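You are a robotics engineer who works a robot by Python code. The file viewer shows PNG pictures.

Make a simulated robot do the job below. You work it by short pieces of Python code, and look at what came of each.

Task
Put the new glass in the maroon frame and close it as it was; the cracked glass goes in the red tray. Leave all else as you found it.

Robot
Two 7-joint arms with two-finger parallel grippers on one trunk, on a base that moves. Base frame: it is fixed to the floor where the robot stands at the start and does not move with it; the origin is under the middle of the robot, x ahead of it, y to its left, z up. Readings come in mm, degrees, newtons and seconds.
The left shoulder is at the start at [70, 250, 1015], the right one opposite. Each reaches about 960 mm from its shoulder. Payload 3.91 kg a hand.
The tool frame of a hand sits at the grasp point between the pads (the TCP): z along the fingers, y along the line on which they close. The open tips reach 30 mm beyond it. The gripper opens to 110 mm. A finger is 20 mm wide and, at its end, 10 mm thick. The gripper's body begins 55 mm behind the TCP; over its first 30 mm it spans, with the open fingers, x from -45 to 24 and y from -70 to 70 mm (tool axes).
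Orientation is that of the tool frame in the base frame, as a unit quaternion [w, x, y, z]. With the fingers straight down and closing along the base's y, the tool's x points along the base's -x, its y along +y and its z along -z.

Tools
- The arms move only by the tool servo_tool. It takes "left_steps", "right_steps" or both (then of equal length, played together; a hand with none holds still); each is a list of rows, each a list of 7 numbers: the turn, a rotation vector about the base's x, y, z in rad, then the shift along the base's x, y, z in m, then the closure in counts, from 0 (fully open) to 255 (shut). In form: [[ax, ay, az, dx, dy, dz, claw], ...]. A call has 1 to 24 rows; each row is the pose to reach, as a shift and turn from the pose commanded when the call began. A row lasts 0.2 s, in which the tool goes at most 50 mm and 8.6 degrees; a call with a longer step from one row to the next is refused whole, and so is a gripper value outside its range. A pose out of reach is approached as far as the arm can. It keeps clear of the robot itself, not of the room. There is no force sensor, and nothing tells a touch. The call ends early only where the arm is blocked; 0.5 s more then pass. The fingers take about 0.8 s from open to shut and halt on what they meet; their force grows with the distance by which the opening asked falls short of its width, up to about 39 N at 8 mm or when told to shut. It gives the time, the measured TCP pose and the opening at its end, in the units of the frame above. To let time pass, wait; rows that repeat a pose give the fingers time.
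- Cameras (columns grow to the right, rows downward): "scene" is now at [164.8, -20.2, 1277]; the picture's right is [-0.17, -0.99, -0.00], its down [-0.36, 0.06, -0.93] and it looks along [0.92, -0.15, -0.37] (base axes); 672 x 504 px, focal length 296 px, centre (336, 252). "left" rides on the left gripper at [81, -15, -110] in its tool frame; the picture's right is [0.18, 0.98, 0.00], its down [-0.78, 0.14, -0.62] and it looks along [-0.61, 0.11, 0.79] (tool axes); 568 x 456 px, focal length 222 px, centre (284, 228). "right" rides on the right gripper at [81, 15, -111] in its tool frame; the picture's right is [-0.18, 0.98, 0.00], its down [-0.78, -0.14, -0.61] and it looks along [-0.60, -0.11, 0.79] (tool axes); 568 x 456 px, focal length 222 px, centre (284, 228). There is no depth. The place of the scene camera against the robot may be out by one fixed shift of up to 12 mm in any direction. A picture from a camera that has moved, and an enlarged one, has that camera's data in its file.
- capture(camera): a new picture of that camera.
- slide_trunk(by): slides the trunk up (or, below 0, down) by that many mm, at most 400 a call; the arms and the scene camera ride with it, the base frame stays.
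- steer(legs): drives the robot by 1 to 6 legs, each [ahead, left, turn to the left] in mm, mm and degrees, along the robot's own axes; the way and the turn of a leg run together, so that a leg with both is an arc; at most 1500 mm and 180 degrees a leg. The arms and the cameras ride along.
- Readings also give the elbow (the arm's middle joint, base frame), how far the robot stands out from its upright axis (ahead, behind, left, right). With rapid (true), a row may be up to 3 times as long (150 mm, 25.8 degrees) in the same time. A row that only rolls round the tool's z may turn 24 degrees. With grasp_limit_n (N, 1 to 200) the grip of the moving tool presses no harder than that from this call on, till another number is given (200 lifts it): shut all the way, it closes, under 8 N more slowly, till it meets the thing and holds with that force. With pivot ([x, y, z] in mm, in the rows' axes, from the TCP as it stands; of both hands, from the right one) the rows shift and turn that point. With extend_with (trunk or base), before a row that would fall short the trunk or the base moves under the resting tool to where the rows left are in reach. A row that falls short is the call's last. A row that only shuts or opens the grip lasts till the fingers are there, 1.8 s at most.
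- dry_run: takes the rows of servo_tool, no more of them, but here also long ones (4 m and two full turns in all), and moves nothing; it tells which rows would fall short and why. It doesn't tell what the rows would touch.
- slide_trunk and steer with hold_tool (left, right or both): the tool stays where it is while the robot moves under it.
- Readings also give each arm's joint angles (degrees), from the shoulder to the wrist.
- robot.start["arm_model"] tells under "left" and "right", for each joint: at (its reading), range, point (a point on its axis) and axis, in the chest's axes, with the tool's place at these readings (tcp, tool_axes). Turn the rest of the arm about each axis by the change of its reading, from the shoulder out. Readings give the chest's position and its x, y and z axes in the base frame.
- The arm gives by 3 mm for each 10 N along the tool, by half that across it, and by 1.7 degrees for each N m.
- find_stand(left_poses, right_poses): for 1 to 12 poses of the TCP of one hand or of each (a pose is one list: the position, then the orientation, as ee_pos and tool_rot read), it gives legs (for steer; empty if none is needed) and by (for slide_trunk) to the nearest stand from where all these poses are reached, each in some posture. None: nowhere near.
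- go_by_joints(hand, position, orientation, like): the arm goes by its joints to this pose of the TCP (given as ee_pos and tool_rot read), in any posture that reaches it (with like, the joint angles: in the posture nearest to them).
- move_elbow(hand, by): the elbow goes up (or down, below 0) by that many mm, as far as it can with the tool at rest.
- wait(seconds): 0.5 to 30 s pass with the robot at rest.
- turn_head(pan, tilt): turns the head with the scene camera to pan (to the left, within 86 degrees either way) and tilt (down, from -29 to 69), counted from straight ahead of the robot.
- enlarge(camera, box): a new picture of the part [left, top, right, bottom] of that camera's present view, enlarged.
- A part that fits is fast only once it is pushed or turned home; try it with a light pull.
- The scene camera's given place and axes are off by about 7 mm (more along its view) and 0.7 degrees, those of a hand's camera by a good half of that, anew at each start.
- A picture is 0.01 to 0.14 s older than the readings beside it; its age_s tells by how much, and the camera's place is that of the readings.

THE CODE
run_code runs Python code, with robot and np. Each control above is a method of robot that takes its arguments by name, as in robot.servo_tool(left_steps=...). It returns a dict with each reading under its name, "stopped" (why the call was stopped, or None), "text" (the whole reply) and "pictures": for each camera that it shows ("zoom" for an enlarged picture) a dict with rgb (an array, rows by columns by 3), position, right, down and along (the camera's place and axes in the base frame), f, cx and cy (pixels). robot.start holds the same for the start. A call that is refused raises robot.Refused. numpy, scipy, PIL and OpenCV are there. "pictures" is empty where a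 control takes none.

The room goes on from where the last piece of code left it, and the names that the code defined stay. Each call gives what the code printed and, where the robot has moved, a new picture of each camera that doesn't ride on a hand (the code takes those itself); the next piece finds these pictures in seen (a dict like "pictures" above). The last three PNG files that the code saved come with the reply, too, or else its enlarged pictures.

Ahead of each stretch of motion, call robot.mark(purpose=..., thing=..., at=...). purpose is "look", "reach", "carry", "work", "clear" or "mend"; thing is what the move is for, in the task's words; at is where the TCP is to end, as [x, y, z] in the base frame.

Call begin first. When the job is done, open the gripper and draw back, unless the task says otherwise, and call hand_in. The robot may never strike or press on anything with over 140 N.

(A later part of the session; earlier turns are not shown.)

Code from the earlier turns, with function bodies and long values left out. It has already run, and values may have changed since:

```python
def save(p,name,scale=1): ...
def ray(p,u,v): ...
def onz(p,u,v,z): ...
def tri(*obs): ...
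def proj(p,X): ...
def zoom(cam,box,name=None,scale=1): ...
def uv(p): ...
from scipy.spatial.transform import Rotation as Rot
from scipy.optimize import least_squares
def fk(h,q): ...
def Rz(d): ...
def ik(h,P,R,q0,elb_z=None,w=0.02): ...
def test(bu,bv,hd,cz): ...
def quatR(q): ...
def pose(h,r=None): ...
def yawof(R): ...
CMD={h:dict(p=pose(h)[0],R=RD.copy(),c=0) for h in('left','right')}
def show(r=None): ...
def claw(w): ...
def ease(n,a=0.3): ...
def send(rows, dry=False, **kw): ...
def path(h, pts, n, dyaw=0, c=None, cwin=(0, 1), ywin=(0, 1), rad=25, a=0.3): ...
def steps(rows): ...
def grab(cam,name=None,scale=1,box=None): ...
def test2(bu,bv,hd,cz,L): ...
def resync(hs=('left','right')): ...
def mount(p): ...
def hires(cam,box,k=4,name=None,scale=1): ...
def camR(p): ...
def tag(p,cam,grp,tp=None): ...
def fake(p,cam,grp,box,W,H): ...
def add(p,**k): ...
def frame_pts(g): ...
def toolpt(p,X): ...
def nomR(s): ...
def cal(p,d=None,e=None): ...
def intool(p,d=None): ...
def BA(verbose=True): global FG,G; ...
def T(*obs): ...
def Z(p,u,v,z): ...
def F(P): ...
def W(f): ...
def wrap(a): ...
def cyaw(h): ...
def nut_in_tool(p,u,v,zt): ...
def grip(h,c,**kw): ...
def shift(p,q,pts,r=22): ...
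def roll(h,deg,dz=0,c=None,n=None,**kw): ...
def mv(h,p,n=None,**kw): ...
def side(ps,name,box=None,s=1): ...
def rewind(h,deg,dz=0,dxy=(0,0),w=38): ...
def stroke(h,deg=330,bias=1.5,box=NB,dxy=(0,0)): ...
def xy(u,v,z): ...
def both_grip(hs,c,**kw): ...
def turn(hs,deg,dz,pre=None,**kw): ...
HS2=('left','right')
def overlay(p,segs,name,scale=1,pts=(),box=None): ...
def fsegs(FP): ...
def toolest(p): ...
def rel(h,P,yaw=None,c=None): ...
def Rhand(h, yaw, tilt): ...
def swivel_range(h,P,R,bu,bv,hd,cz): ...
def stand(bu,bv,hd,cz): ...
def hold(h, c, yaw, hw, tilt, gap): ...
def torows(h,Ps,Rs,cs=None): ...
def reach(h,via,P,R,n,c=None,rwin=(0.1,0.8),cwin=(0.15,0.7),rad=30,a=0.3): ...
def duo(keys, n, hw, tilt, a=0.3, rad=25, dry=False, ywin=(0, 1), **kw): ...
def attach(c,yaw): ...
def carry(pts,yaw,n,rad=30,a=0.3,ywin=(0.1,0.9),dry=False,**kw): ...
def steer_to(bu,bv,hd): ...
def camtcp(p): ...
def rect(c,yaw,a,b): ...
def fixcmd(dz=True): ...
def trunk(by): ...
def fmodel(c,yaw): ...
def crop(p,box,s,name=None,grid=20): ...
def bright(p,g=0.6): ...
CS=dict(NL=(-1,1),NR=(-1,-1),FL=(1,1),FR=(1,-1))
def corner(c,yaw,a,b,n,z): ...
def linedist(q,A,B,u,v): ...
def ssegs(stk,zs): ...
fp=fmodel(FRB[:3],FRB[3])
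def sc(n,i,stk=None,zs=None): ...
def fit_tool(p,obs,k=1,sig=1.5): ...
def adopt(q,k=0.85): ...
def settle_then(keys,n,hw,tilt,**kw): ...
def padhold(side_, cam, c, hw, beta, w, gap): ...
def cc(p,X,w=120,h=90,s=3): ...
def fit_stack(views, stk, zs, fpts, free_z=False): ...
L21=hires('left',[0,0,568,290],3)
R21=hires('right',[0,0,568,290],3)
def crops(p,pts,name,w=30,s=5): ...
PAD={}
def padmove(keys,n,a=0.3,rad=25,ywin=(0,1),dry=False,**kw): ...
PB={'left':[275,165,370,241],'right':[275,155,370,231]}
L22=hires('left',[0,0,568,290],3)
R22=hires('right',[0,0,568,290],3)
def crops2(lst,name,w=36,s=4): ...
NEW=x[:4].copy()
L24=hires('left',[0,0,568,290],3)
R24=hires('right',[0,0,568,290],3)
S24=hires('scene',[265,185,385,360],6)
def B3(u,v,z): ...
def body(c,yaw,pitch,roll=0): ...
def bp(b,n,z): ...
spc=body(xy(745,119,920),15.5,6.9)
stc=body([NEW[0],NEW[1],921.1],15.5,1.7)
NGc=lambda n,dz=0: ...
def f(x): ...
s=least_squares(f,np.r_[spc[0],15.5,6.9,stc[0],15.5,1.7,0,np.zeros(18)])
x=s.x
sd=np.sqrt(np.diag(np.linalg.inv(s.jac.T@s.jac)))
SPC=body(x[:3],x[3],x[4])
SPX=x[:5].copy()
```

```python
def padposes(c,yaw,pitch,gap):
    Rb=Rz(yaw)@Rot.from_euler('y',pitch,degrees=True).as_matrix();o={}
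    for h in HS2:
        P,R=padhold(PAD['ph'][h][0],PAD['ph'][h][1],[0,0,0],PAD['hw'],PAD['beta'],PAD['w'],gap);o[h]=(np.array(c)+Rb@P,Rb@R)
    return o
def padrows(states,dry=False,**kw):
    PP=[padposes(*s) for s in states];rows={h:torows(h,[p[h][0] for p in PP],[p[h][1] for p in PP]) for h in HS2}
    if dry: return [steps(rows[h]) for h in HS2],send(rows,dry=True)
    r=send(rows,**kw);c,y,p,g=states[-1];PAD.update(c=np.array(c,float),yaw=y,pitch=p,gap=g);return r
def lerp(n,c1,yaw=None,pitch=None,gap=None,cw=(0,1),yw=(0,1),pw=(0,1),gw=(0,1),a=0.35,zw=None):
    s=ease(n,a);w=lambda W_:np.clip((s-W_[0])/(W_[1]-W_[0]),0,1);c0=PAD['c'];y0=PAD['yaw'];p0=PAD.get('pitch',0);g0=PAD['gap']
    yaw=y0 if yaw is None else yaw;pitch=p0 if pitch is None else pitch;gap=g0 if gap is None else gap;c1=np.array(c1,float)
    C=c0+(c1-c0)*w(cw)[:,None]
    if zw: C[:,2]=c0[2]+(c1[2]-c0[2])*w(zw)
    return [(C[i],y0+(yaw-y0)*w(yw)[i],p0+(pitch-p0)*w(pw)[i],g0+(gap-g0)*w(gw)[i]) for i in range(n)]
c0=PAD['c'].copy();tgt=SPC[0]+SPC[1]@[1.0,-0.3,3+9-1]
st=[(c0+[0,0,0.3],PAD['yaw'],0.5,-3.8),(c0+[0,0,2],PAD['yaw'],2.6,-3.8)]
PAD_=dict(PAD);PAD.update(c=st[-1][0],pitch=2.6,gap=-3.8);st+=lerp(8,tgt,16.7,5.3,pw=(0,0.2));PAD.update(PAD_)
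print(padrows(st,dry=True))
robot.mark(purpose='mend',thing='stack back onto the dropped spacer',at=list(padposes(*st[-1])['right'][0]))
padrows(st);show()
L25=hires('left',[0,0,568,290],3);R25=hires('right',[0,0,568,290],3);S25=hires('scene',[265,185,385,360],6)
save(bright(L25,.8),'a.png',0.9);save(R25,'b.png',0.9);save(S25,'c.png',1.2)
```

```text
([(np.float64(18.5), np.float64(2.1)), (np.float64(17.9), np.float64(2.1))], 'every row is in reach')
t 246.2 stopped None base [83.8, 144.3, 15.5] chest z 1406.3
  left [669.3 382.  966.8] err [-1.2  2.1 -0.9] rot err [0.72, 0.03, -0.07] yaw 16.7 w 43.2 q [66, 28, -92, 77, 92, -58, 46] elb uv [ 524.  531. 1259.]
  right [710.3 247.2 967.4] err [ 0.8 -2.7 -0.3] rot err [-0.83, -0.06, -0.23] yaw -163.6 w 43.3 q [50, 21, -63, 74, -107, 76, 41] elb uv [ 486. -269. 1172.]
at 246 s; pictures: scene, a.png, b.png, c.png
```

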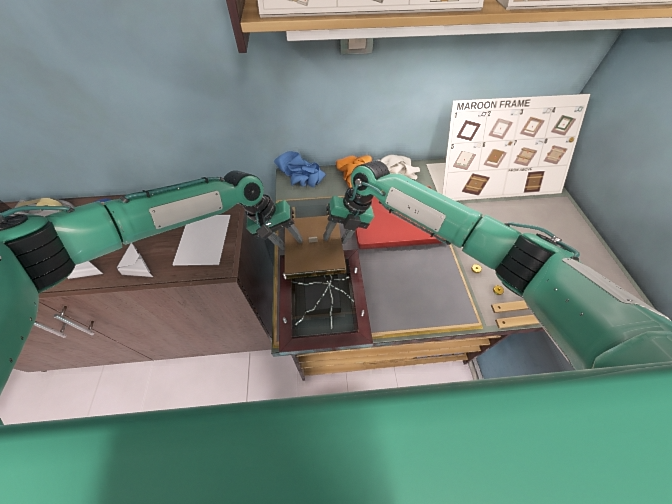

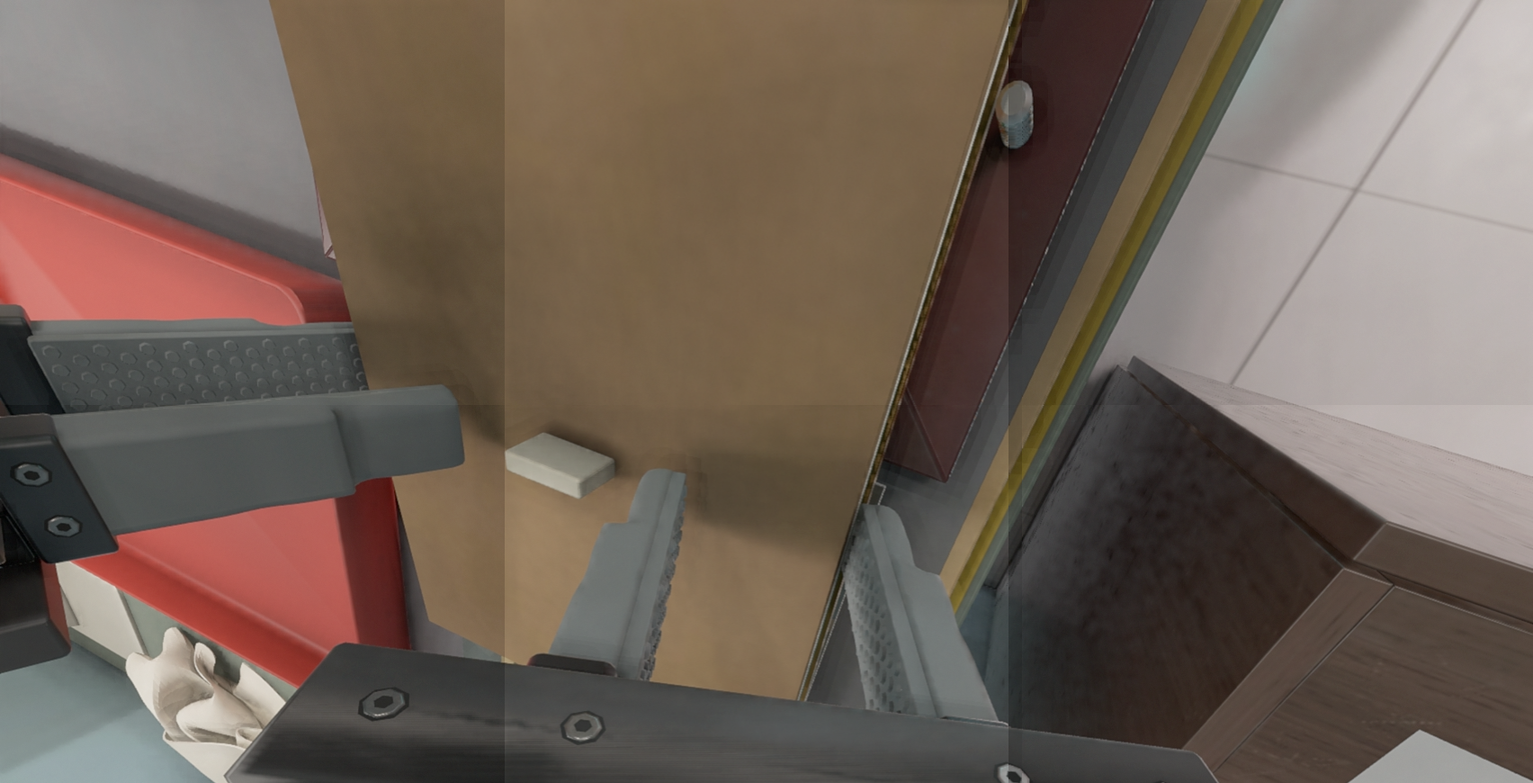

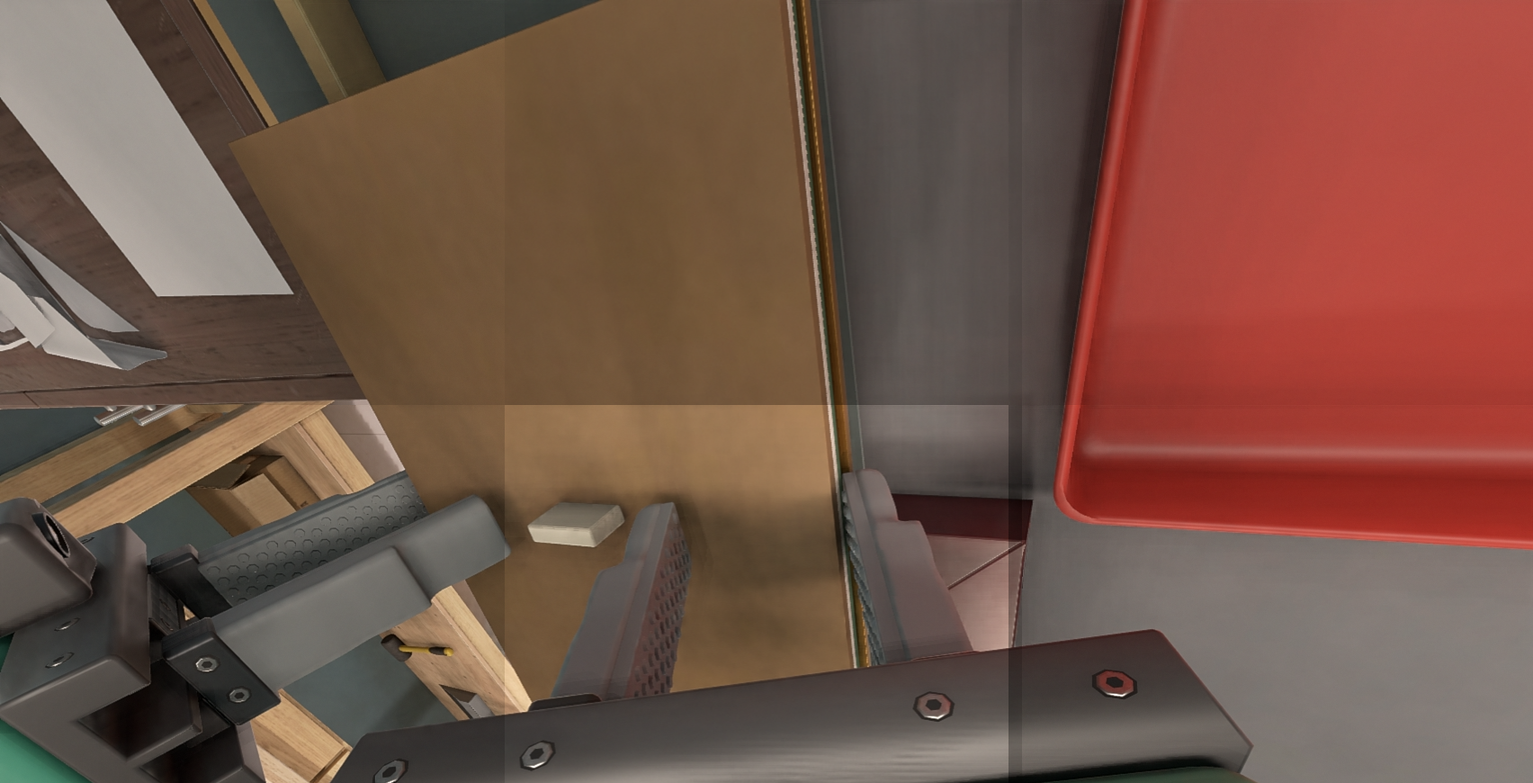

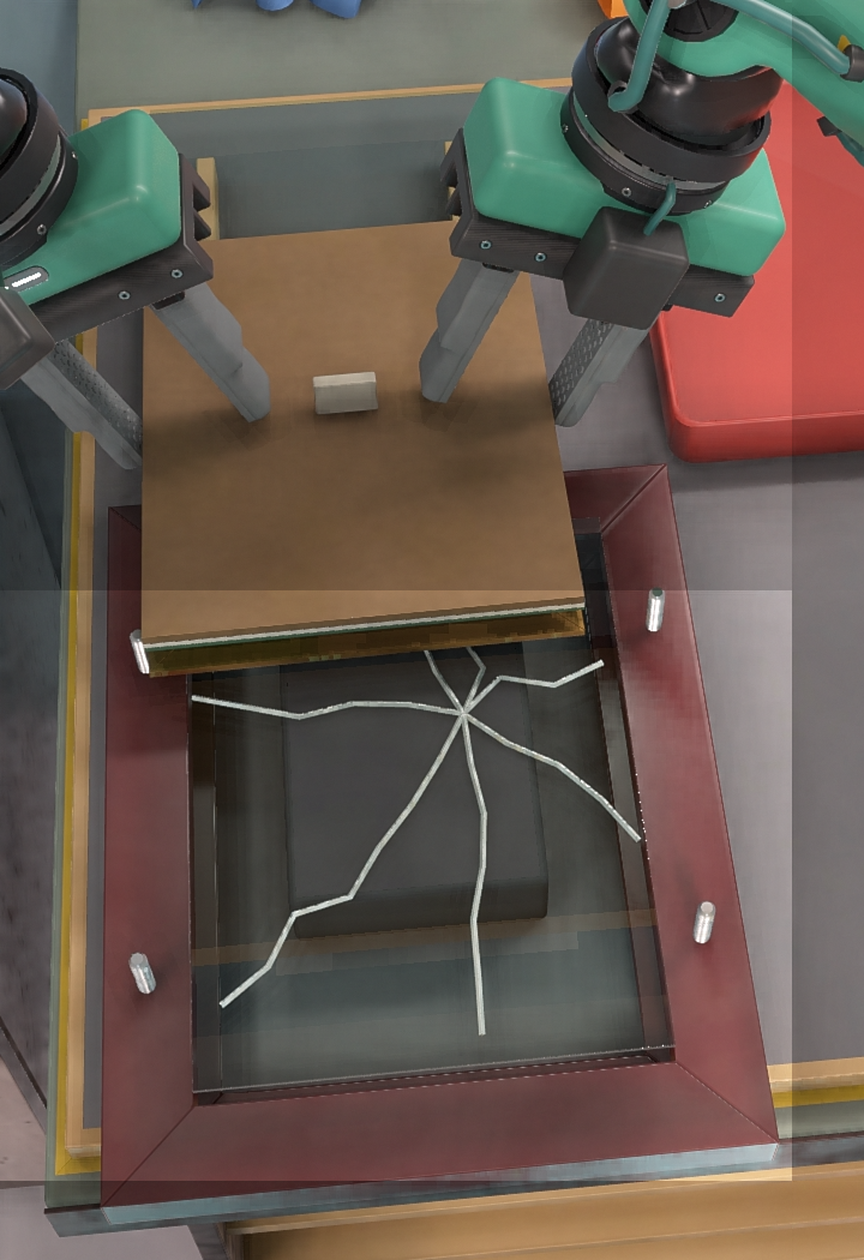

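```python
stc=body(tgt+SPC[1]@[-1,0,1],16.5,7.6)
crops2([(S25,fp[n]) for n in('oNL','oNR','oFL','oFR','sFR')],'a.png',w=20,s=7)
side([crop(bright(S25,.8),[100,515,170,575],7,grid=10),crop(bright(S25,.8),[440,480,510,540],7,grid=10),crop(bright(S25,.8),[190,170,260,230],7,grid=10)],'b.png')
crops2([(R25,bp(stc,'FL',8)),(L25,bp(stc,'FR',8)),(L25,fp['sFL']),(L25,fp['oFL']),(R25,fp['oFR'])],'c.png',w=30,s=5)
```

```text
[  86.3 1000.5] [647.9 946.2] [ 92.  420.7] [554.3 384.4] [547.4 490.7] 
[260.  164.6] [483.4 689.6] [1139.3  117.6] [1060.5  538.3] [1147.   600.7]
at 246 s; pictures: a.png, b.png, c.png
```

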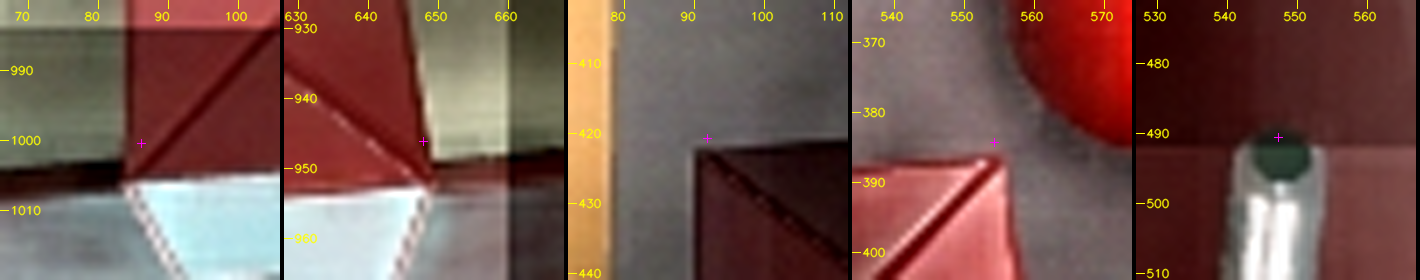

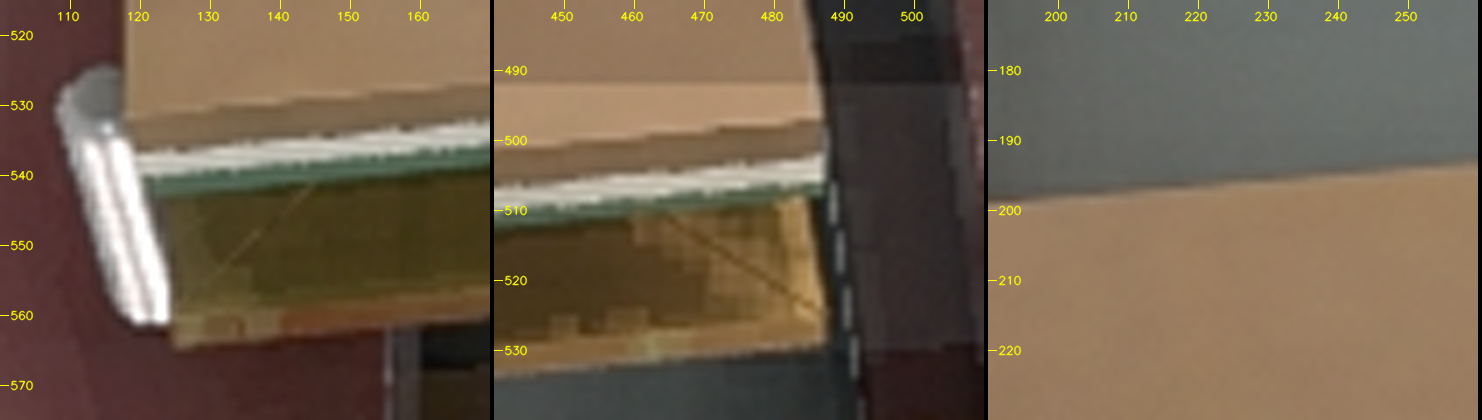

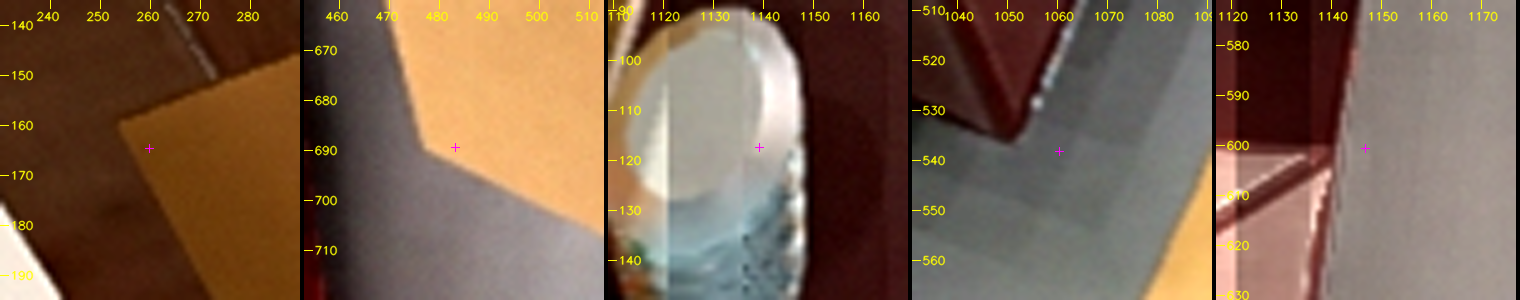

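```python
def f(x):
    st_=body(x[:3],x[3],x[4],x[5]);qs=cal(S25,e=x[6:12]);qr=cal(R25,e=x[12:18]);ql=cal(L25,e=x[18:24]);r=[]
    for n,u,v in[('oNL',83.5,1006.3),('oNR',649.5,952.5),('oFL',90,422.3),('oFR',555.3,386.3),('sFR',547.8,493.3)]: r+=list(proj(qs,fp[n])-[u,v])
    r+=list(proj(qs,bp(SPC,'NL',0))-[124.5,564.8])+list(proj(qs,bp(SPC,'NR',0))-[487.3,529])
    r+=list(proj(qs,bp(st_,'NL',8))-[117.7,532.3])+list(proj(qs,bp(st_,'NR',8))-[487,496.8])+list(proj(qs,bp(st_,'NL',0))-[120.8,543.3])+list(proj(qs,bp(st_,'NR',0))-[487.3,507.5])
    r+=[linedist(qs,bp(st_,'FL',8),bp(st_,'FR',8),225,196)]
    r+=list((proj(qr,bp(st_,'FL',8))-[253.5,159.3])/1.5)+list((proj(ql,bp(st_,'FR',8))-[477,690])/1.5)
    r+=list((proj(ql,fp['sFL'])-[1126.5,112])/1.5)+list((proj(ql,fp['oFL'])-[1051,537])/1.5)+list((proj(qr,fp['oFR'])-[1141,601])/1.5)
    r+=[linedist(qr,bp(st_,'NR',8),bp(st_,'FR',8),921,530)/1.5,linedist(ql,bp(st_,'NR',8),bp(st_,'FR',8),270/.9,0)/2,linedist(qr,NGc('NR'),NGc('FR'),852/.9,380/.9)/2]
    return np.r_[r,x[6:12]/[2.5,2.5,2.5,.15,.15,.15],x[12:18]/[1,1,1,.25,.25,.25],x[18:]/[1,1,1,.25,.25,.25]]
s=least_squares(f,np.r_[stc[0],16.5,7.6,0,np.zeros(18)]);x=s.x;sd=np.sqrt(np.diag(np.linalg.inv(s.jac.T@s.jac)))
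print('stack in spacer axes',(SPC[1].T@(x[:3]-SPC[0])).round(2).tolist(),x[3:6].round(2).tolist(),sd[:6].round(2).tolist());print(s.fun.round(1))
STC=body(x[:3],x[3],x[4],x[5]);STX=x[:6].copy();print('tips in stack axes',STC[1].T@(PAD['c']-STC[0]))
for p,e in((R25,x[12:18]),(L25,x[18:24])): q=cal(p,e=e);print(q['P']-q['cp'])
```

```text
stack in spacer axes [1.44, -0.47, 11.46] [16.39, 7.78, -0.26] [0.45, 0.34, 0.61, 0.19, 0.19, 0.32]
[ 0.2  0.1 -0.3 -0.6  0.3  0.2 -0.1  0.   0.4 -0.1  0.2 -0.1 -0.7  0.3
  0.3 -0.2  0.1 -0.3 -0.1  0.3 -0.4  0.7  0.5  0.1 -0.1  0.3 -0.   0.2
  0.5  0.6 -0.6 -0.2  0.1  0.  -0.4 -0.9 -0.  -0.1  1.8  0.4 -0.  -0.2
  0.3 -1.3 -0.7 -0.6  0.  -0.5 -0.4  2.  -0.9 -0.   0.5  0.1]
tips in stack axes [-0.4  0.2 -0.5]
[ 1.  -2.2 -1. ]
[-0.4  2.4 -1.3]
at 246 s; pictures: none, as the robot has not moved
```

```python
c1=PAD['c']+SPC[1]@[-1.3,0.1,-8.0]
st=lerp(4,c1,PAD['yaw']+0.15,PAD['pitch']-1.0,cw=(0,1),pw=(0,0.6),yw=(0,0.6))
y1,p1=st[-1][1:3]
st+=[(c1,y1,p1,-1.5),(c1,y1,p1,1.0),(c1,y1,p1,2.5)]
c2=SPC[0]+SPC[1]@[0,0,-2.5+0.3]
st+=[((c1+c2)/2,SPX[3],(p1+6.8)/2,2.5),(c2,SPX[3],6.8,1.5)]
print(padrows(st,dry=True));padrows(st);show()
L26=hires('left',[0,0,568,290],3);R26=hires('right',[0,0,568,290],3);S26=hires('scene',[265,185,385,360],6)
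side([bright(grab(h,box=PB[h])) for h in HS2],'a.png',s=1.4)
side([crop(bright(S26,.8),[100,515,170,575],7,grid=10),crop(bright(S26,.8),[440,480,510,540],7,grid=10)],'b.png');save(S26,'c.png',1.0)
```

```text
([(np.float64(3.1), np.float64(1.3)), (np.float64(3.0), np.float64(1.3))], 'every row is in reach')
t 248.5 stopped None base [83.7, 144.3, 15.5] chest z 1406.3
  left [667.5 383.2 955. ] err [-0.  -1.7  0.4] rot err [0.22, 0.0, 0.1] yaw 16.7 w 42.5 q [64, 28, -91, 75, 94, -59, 44] elb uv [ 521.  529. 1250.]
  right [709.5 244.3 954.5] err [ 0.2 -0.3 -0.1] rot err [0.32, 0.25, -0.05] yaw -163.4 w 42.3 q [49, 21, -63, 72, -105, 76, 39] elb uv [ 481. -264. 1163.]
at 248 s; pictures: scene, a.png, b.png, c.png
```

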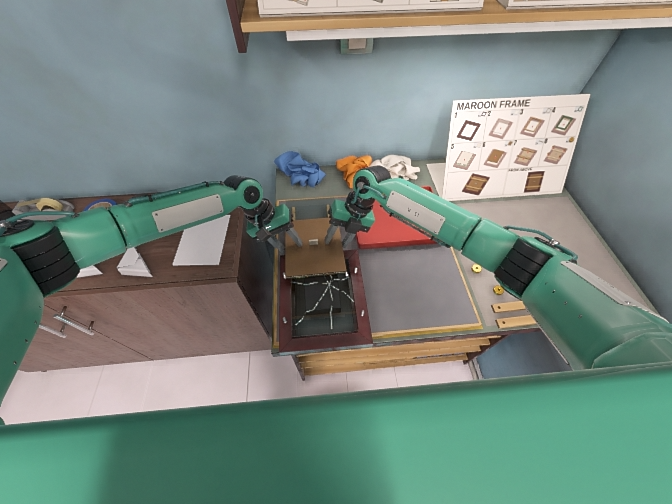

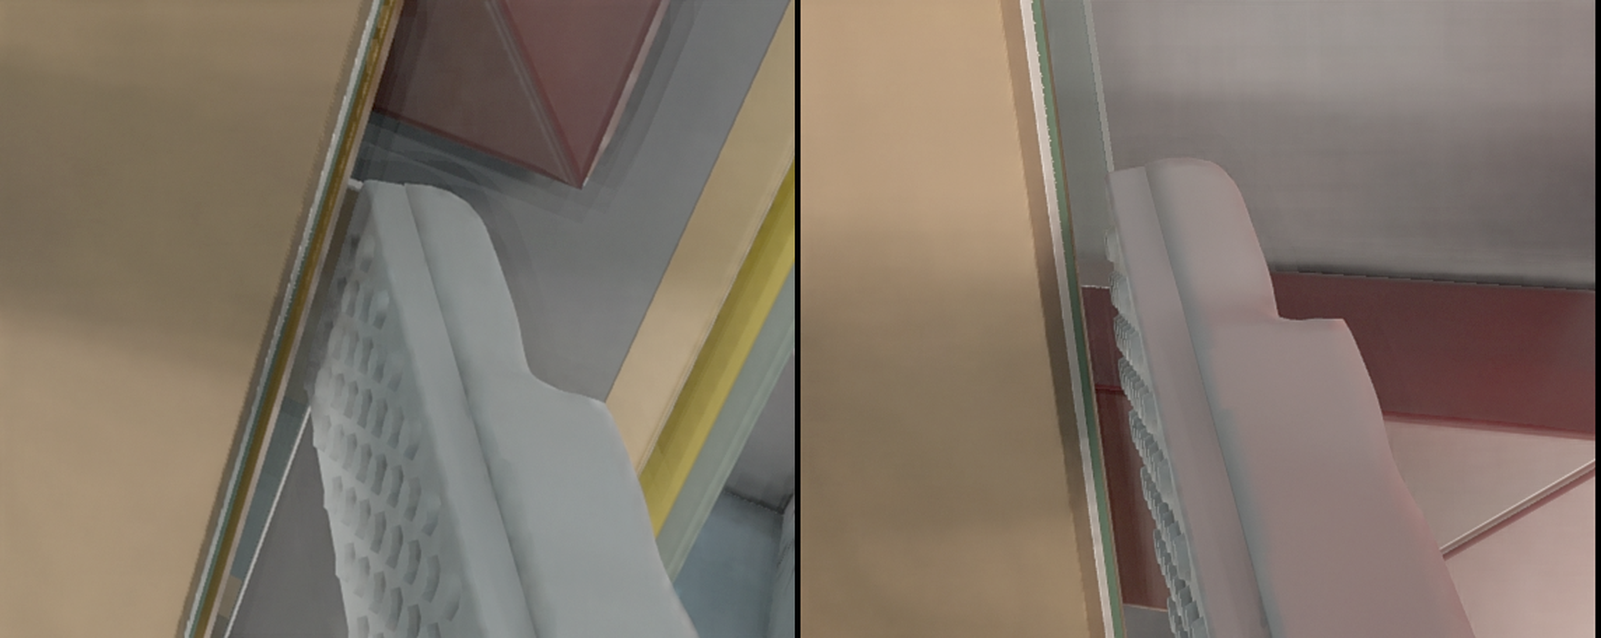

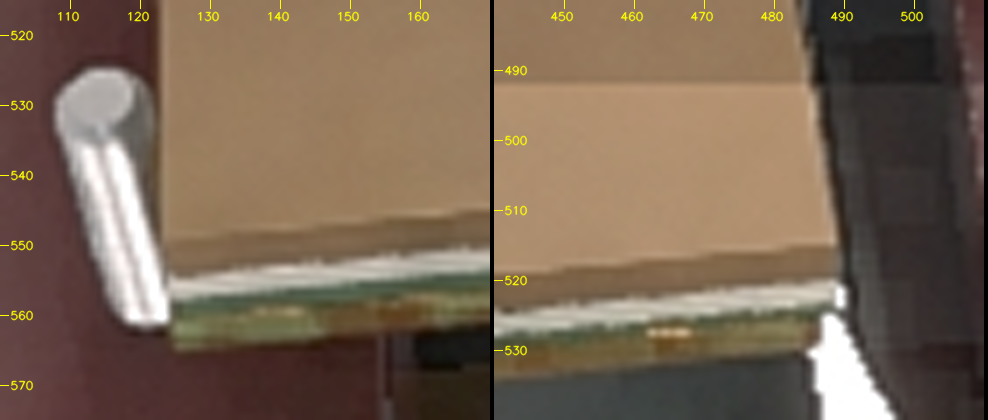

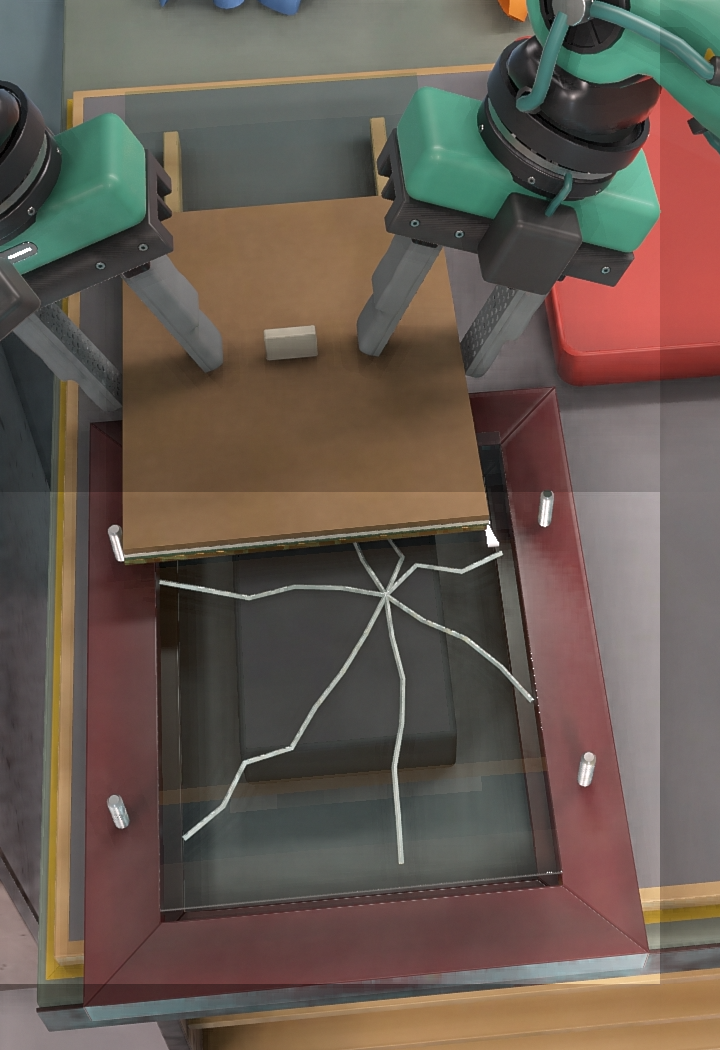

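```python
c2=PAD['c']+SPC[1]@[0,0.3,0]
padrows(lerp(4,c2,gap=-3.9));show()
side([bright(grab(h,box=PB[h])) for h in HS2],'a.png',s=1.4)
robot.mark(purpose='mend',thing='whole stack onto the new glass',at=list(CMD['right']['p']+[0,0,10]))
padrows(lerp(3,c2+[0,0,10]));show()
side([bright(grab(h,box=PB[h])) for h in HS2],'b.png',s=1.4)
L27=hires('left',[0,0,568,290],3);R27=hires('right',[0,0,568,290],3);S27=hires('scene',[265,185,385,360],6)
side([crop(bright(S27,.8),[100,505,170,565],7,grid=10),crop(bright(S27,.8),[440,470,510,530],7,grid=10),crop(bright(S27,.8),[190,170,260,230],7,grid=10)],'c.png')
```

```text
t 249.6 stopped None base [83.8, 144.3, 15.5] chest z 1406.3
  left [668.9 381.1 953.9] err [-0.1  1.1 -0.7] rot err [0.44, 0.01, -0.01] yaw 16.6 w 42.7 q [64, 27, -91, 74, 94, -59, 44] elb uv [ 524.  525. 1249.]
  right [708.4 248.  954.2] err [ 0.7 -2.1 -0.4] rot err [-0.26, 0.19, -0.12] yaw -163.6 w 43.0 q [49, 21, -63, 71, -106, 76, 39] elb uv [ 487. -262. 1166.]
t 250.4 stopped None base [83.8, 144.3, 15.5] chest z 1406.3
  left [668.1 381.3 963.6] err [-0.9  1.3 -1. ] rot err [0.55, 0.05, 0.09] yaw 16.7 w 43.0 q [65, 28, -91, 76, 93, -60, 45] elb uv [ 526.  529. 1254.]
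  right [709.2 249.4 963.4] err [ 1.5 -0.7 -1.2] rot err [-0.49, 0.04, -0.14] yaw -163.6 w 43.0 q [50, 21, -63, 72, -106, 77, 40] elb uv [ 483. -262. 1169.]
at 250 s; pictures: scene, a.png, b.png, c.png
```

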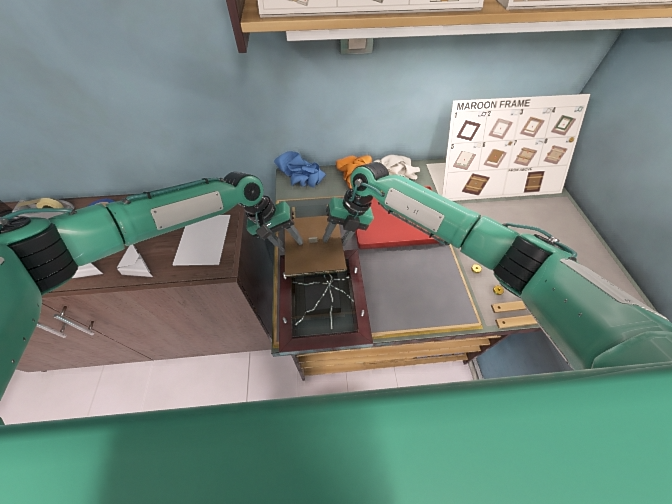

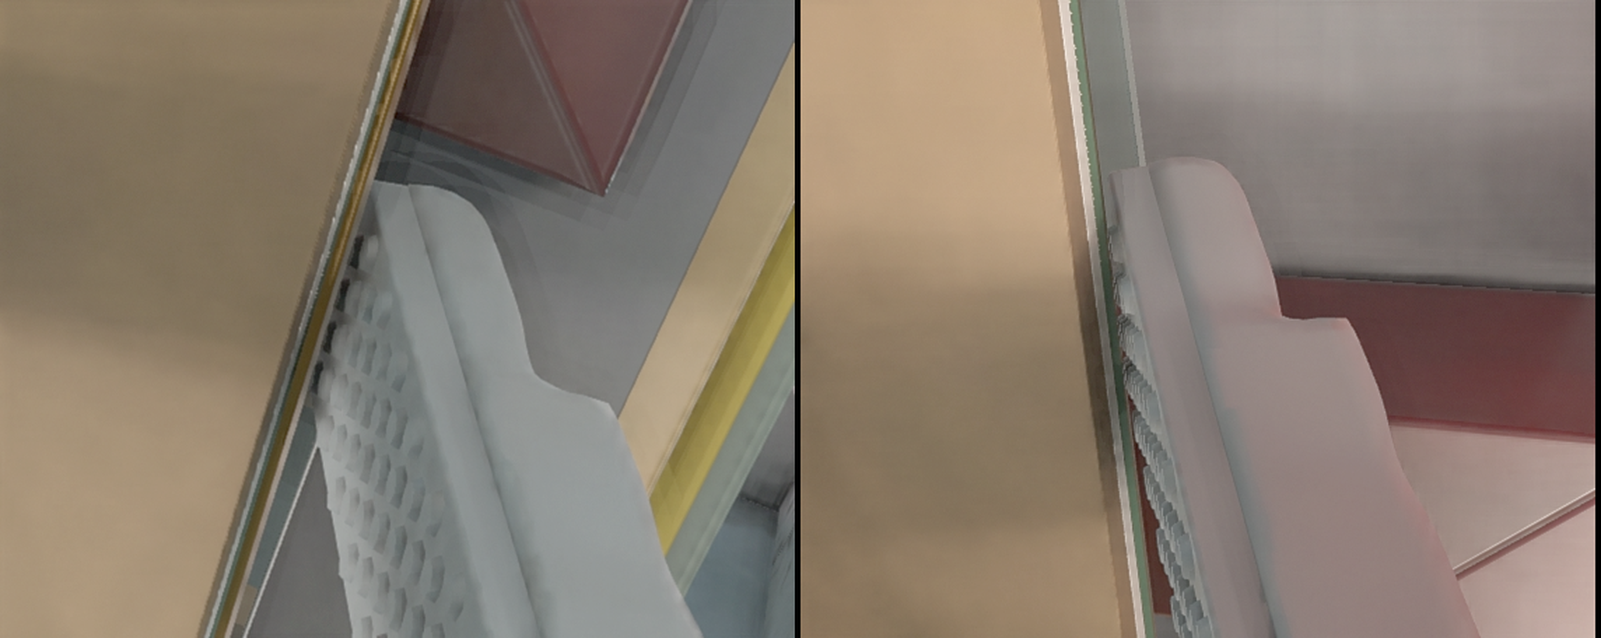

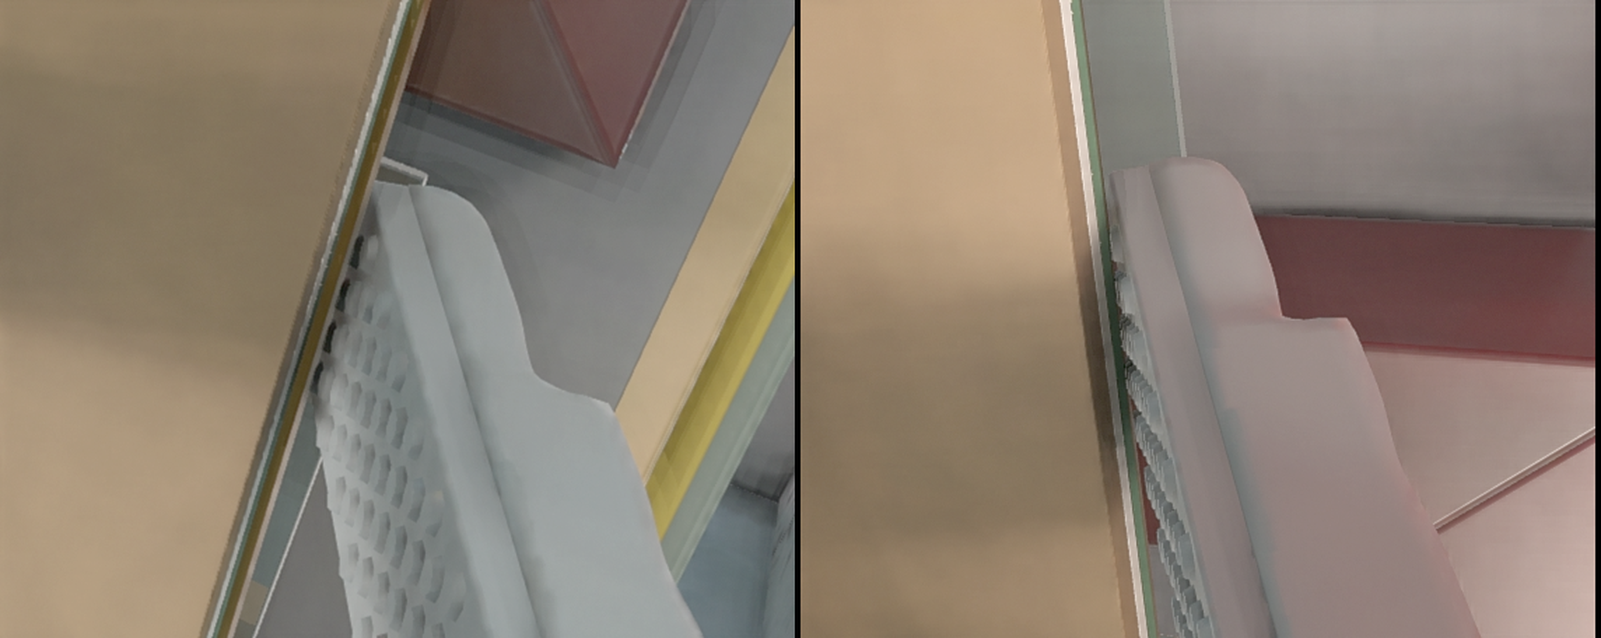

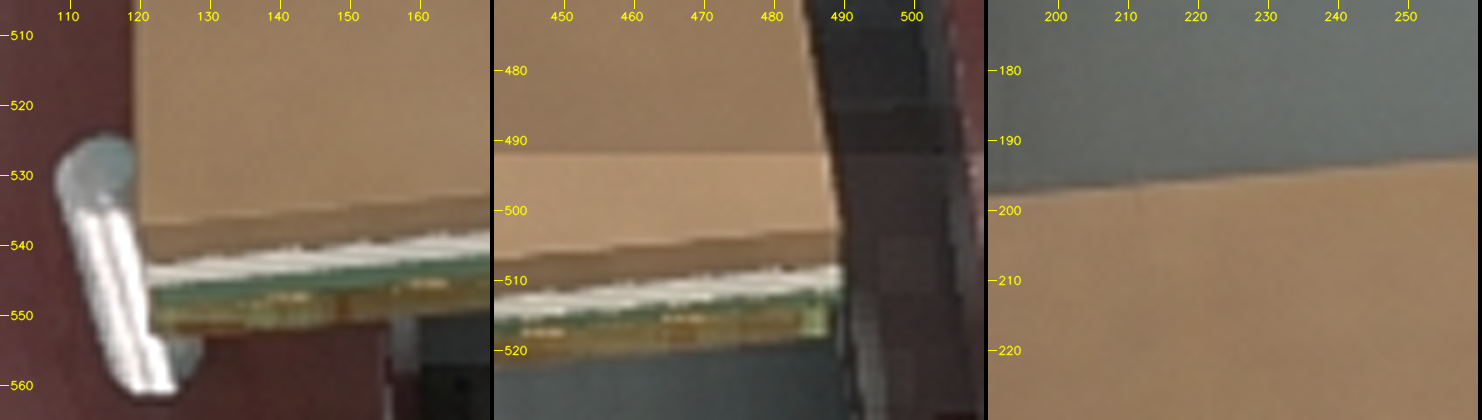

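```python
c3=np.array([NEW[0],NEW[1],NEW[3]+4.0])
st=lerp(10,c3,NEW[2],0.0,cw=(0,0.9),pw=(0.3,0.85),yw=(0.3,0.85),zw=(0.55,1))
for c,y,p,g in st:
    b=body(c+[0,0,2.5],y,p);print(uv(bp(b,'NL',0)),uv(bp(b,'FL',0))[2].round(1))
print(padrows(st,dry=True));padrows(st);show()
L28=hires('left',[0,0,568,290],3);R28=hires('right',[0,0,568,290],3);S28=hires('scene',[265,185,385,360],6)
side([bright(grab(h,box=PB[h])) for h in HS2],'a.png',s=1.4)
side([crop(bright(S28,.8),[100,365,170,425],7,grid=10),crop(bright(S28,.8),[410,340,480,400],7,grid=10),crop(bright(S28,.8),[190,50,260,110],7,grid=10)],'b.png')
stc=body(c3+[0,0,2.5],NEW[2],0)
crops2([(R28,bp(stc,'FL',11)),(L28,bp(stc,'FR',11)),(L28,NGc('NL')),(S28,fp['oFL']),(S28,fp['oFR'])],'c.png',w=30,s=5)
```

```text
[640.4 198.3 942.9] 918.4
[647.5 198.4 942.9] 918.4
[659.3 198.6 942.9] 918.4
[675.3 199.  941.9] 919.4
[691.9 199.7 938.5] 922.8
[708.6 200.5 931.3] 922.5
[724.9 201.2 922.7] 920.6
[735.5 201.5 917.7] 917.7
[735.5 201.5 915.4] 915.4
[735.5 201.5 914.6] 914.6
([(np.float64(16.1), np.float64(1.9)), (np.float64(15.5), np.float64(1.9))], 'every row is in reach')
t 252.7 stopped None base [83.7, 144.3, 15.5] chest z 1407.1
  left [759.2 406.9 949.3] err [0.2 1.1 0.5] rot err [0.09, 0.14, 0.57] yaw 16.1 w 42.8 q [65, 18, -87, 53, 95, -59, 29] elb uv [ 548.  470. 1247.]
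  right [795.3 273.2 948.5] err [ 0.1 -2.  -0.3] rot err [-0.56, -0.17, -0.12] yaw -164.6 w 43.0 q [55, 12, -63, 51, -106, 70, 28] elb uv [ 518. -207. 1188.]
[221.4 161.7] [467.5 700.5] [1163.3  -11.2] [ 91.7 420.8] [554.3 384.5]
at 253 s; pictures: scene, a.png, b.png, c.png
```

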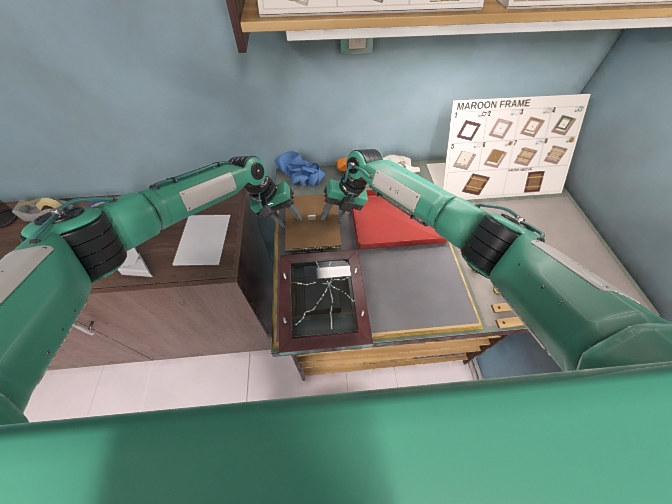

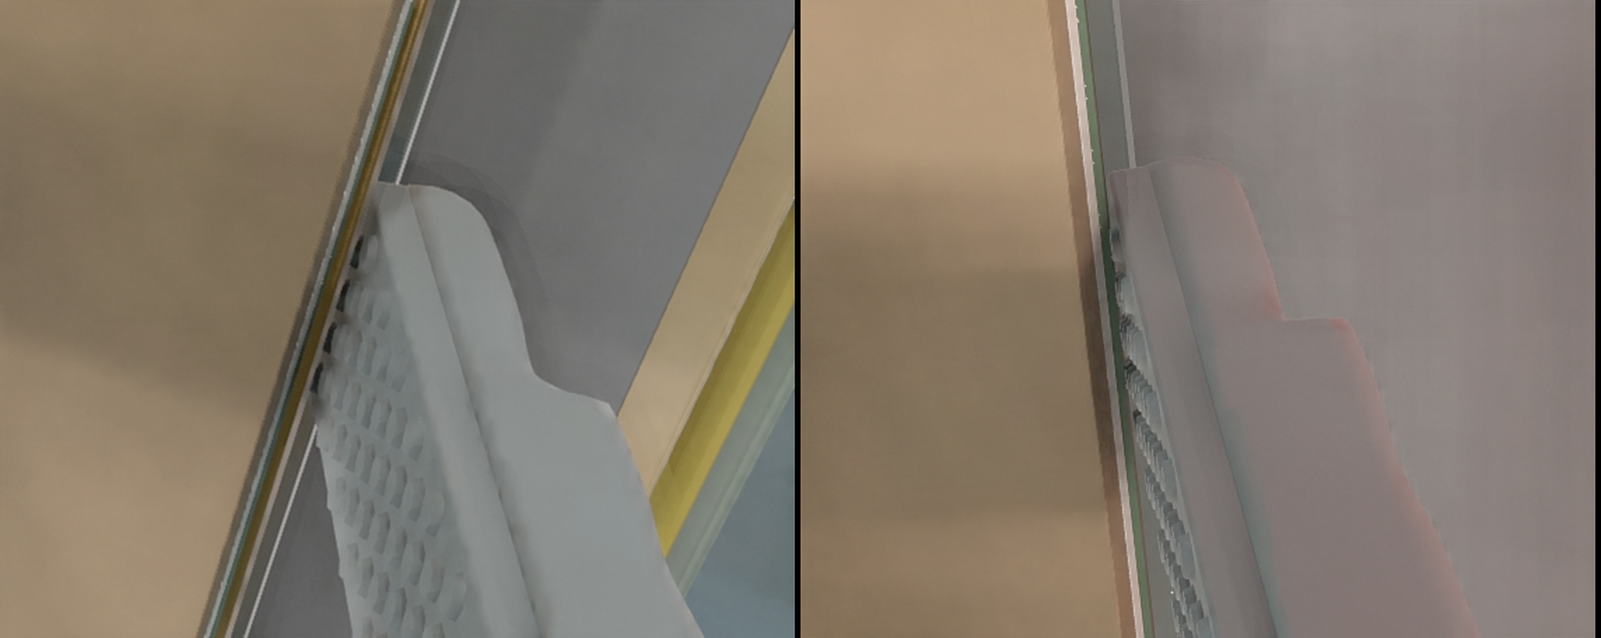

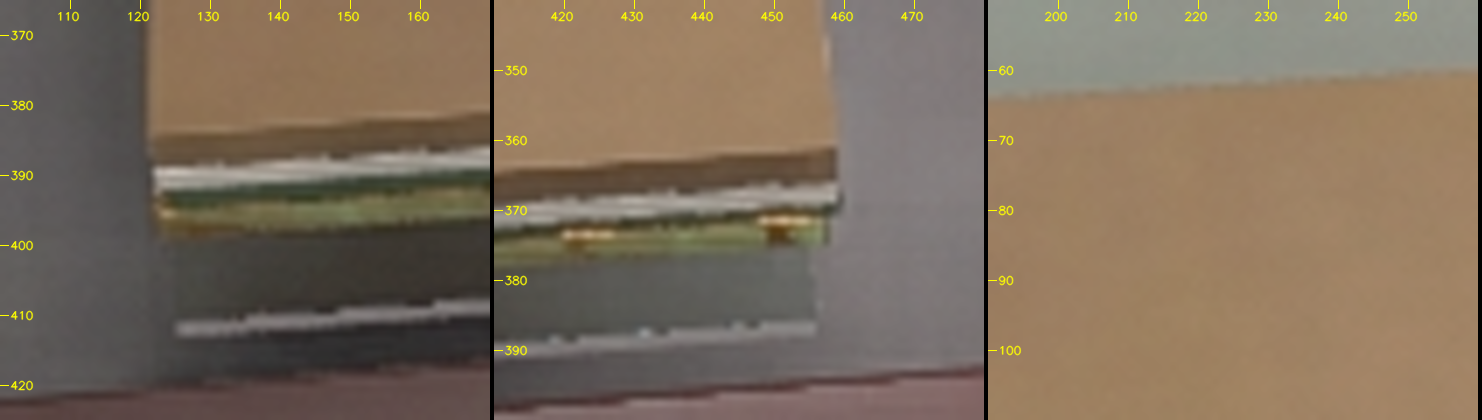

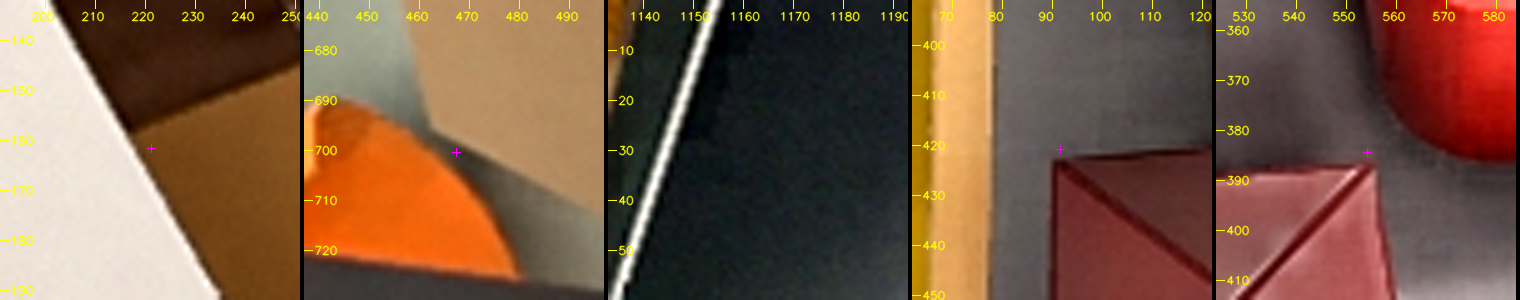

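```python
def f(x):
    st_=body(x[:3],x[3],x[4],x[5]);qs=cal(S28,e=x[6:12]);qr=cal(R28,e=x[12:18]);ql=cal(L28,e=x[18:24]);r=[]
    for n,u,v in[('oNL',83.5,1006.5),('oNR',649.5,952.7),('oFL',90,422.3),('oFR',555.3,386.5)]: r+=list((proj(qs,fp[n])-[u,v])/(2 if 'N' in n else 1))
    r+=list(proj(qs,NGc('NL'))-[125.3,411])+list(proj(qs,NGc('NR'))-[456,385.7])
    sh=[0,-1.0,0]
    r+=list(proj(qs,bp(st_,'NL',11)+st_[1]@sh)-[121,384.5])+list(proj(qs,bp(st_,'NR',11)+st_[1]@sh)-[459,361])+list(proj(qs,bp(st_,'NL',0))-[123,399.3])+list(proj(qs,bp(st_,'NR',0))-[458,375])
    r+=[linedist(qs,bp(st_,'FL',11),bp(st_,'FR',11),225,62)]
    r+=list((proj(qr,bp(st_,'FL',11)+st_[1]@sh)-[217.5,158.5])/1.5)+list((proj(ql,bp(st_,'FR',11)+st_[1]@sh)-[462,695.3])/1.5)
    r+=[linedist(ql,NGc('NL'),NGc('FL'),1153.5,0)/1.5,linedist(ql,NGc('NL'),NGc('FL'),1133.5,58)/1.5]
    return np.r_[r,x[6:12]/[2.5,2.5,2.5,.15,.15,.15],(x[12:18]-[0.3,-1,0,0,0,0])/[1,1,1,.25,.25,.25],(x[18:]-[-.3,1,0,0,0,0])/[1,1,1,.25,.25,.25]]
s=least_squares(f,np.r_[stc[0],15.5,0,0,np.zeros(18)]);x=s.x;sd=np.sqrt(np.diag(np.linalg.inv(s.jac.T@s.jac)))
off=Rz(-NEW[2])@(x[:3]-NEW[[0,1,3]]);print('stack on glass',off.round(2).tolist(),x[3:6].round(2).tolist(),sd[:6].round(2).tolist());print(s.fun.round(1))
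```

```text
stack on glass [-0.85, -0.58, 8.41] [15.32, 1.11, 0.22] [0.77, 0.51, 0.9, 0.24, 0.26, 0.4]
[ 0.3 -0.  -0.3 -0.3  0.6  0.9 -0.3  0.5 -0.  -0.4 -0.1 -0.4  0.6  0.4
  0.6 -0.  -0.3 -0.5 -1.  -0.   0.3  0.1  0.1 -0.  -0.1 -0.3  0.2 -0.
 -0.1  1.3  0.4 -0.  -0.2 -0.6 -0.3 -0.4 -0.3  0.2  0.3 -0.  -0.2 -0.
 -0.   0.  -0. ]
at 253 s; pictures: none, as the robot has not moved
```

```python
c4=PAD['c']+Rz(NEW[2])@[0.3,0.5,-3.1];y4=NEW[2]+0.1
st=lerp(3,c4,y4,-0.9)+[(c4,y4,-0.9,g) for g in(-2.4,-1.4,-0.6,0.3,1.5,3.0)]
padrows(st);show()
S29=hires('scene',[265,185,385,360],6)
side([bright(grab(h,box=PB[h])) for h in HS2],'a.png',s=1.4)
side([crop(bright(S29,.8),[100,365,170,425],7,grid=10),crop(bright(S29,.8),[410,340,480,400],7,grid=10),crop(bright(S29,.8),[190,50,260,110],7,grid=10)],'b.png')
S29w=hires('scene',[265,170,470,360],6);save(S29w,'c.png')
```

```text
t 255.0 stopped None base [83.8, 144.3, 15.5] chest z 1407.1
  left [756.2 411.2 946. ] err [-0.4 -1.6  0.3] rot err [-0.13, -0.02, 0.1] yaw 15.7 w 42.6 q [65, 19, -87, 54, 95, -58, 28] elb uv [ 542.  472. 1244.]
  right [797.1 270.7 946.2] err [0.3 1.7 0.5] rot err [-0.14, 0.12, 0.11] yaw -164.3 w 42.2 q [55, 13, -63, 52, -106, 69, 27] elb uv [ 518. -210. 1188.]
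at 255 s; pictures: scene, a.png, b.png, c.png
```

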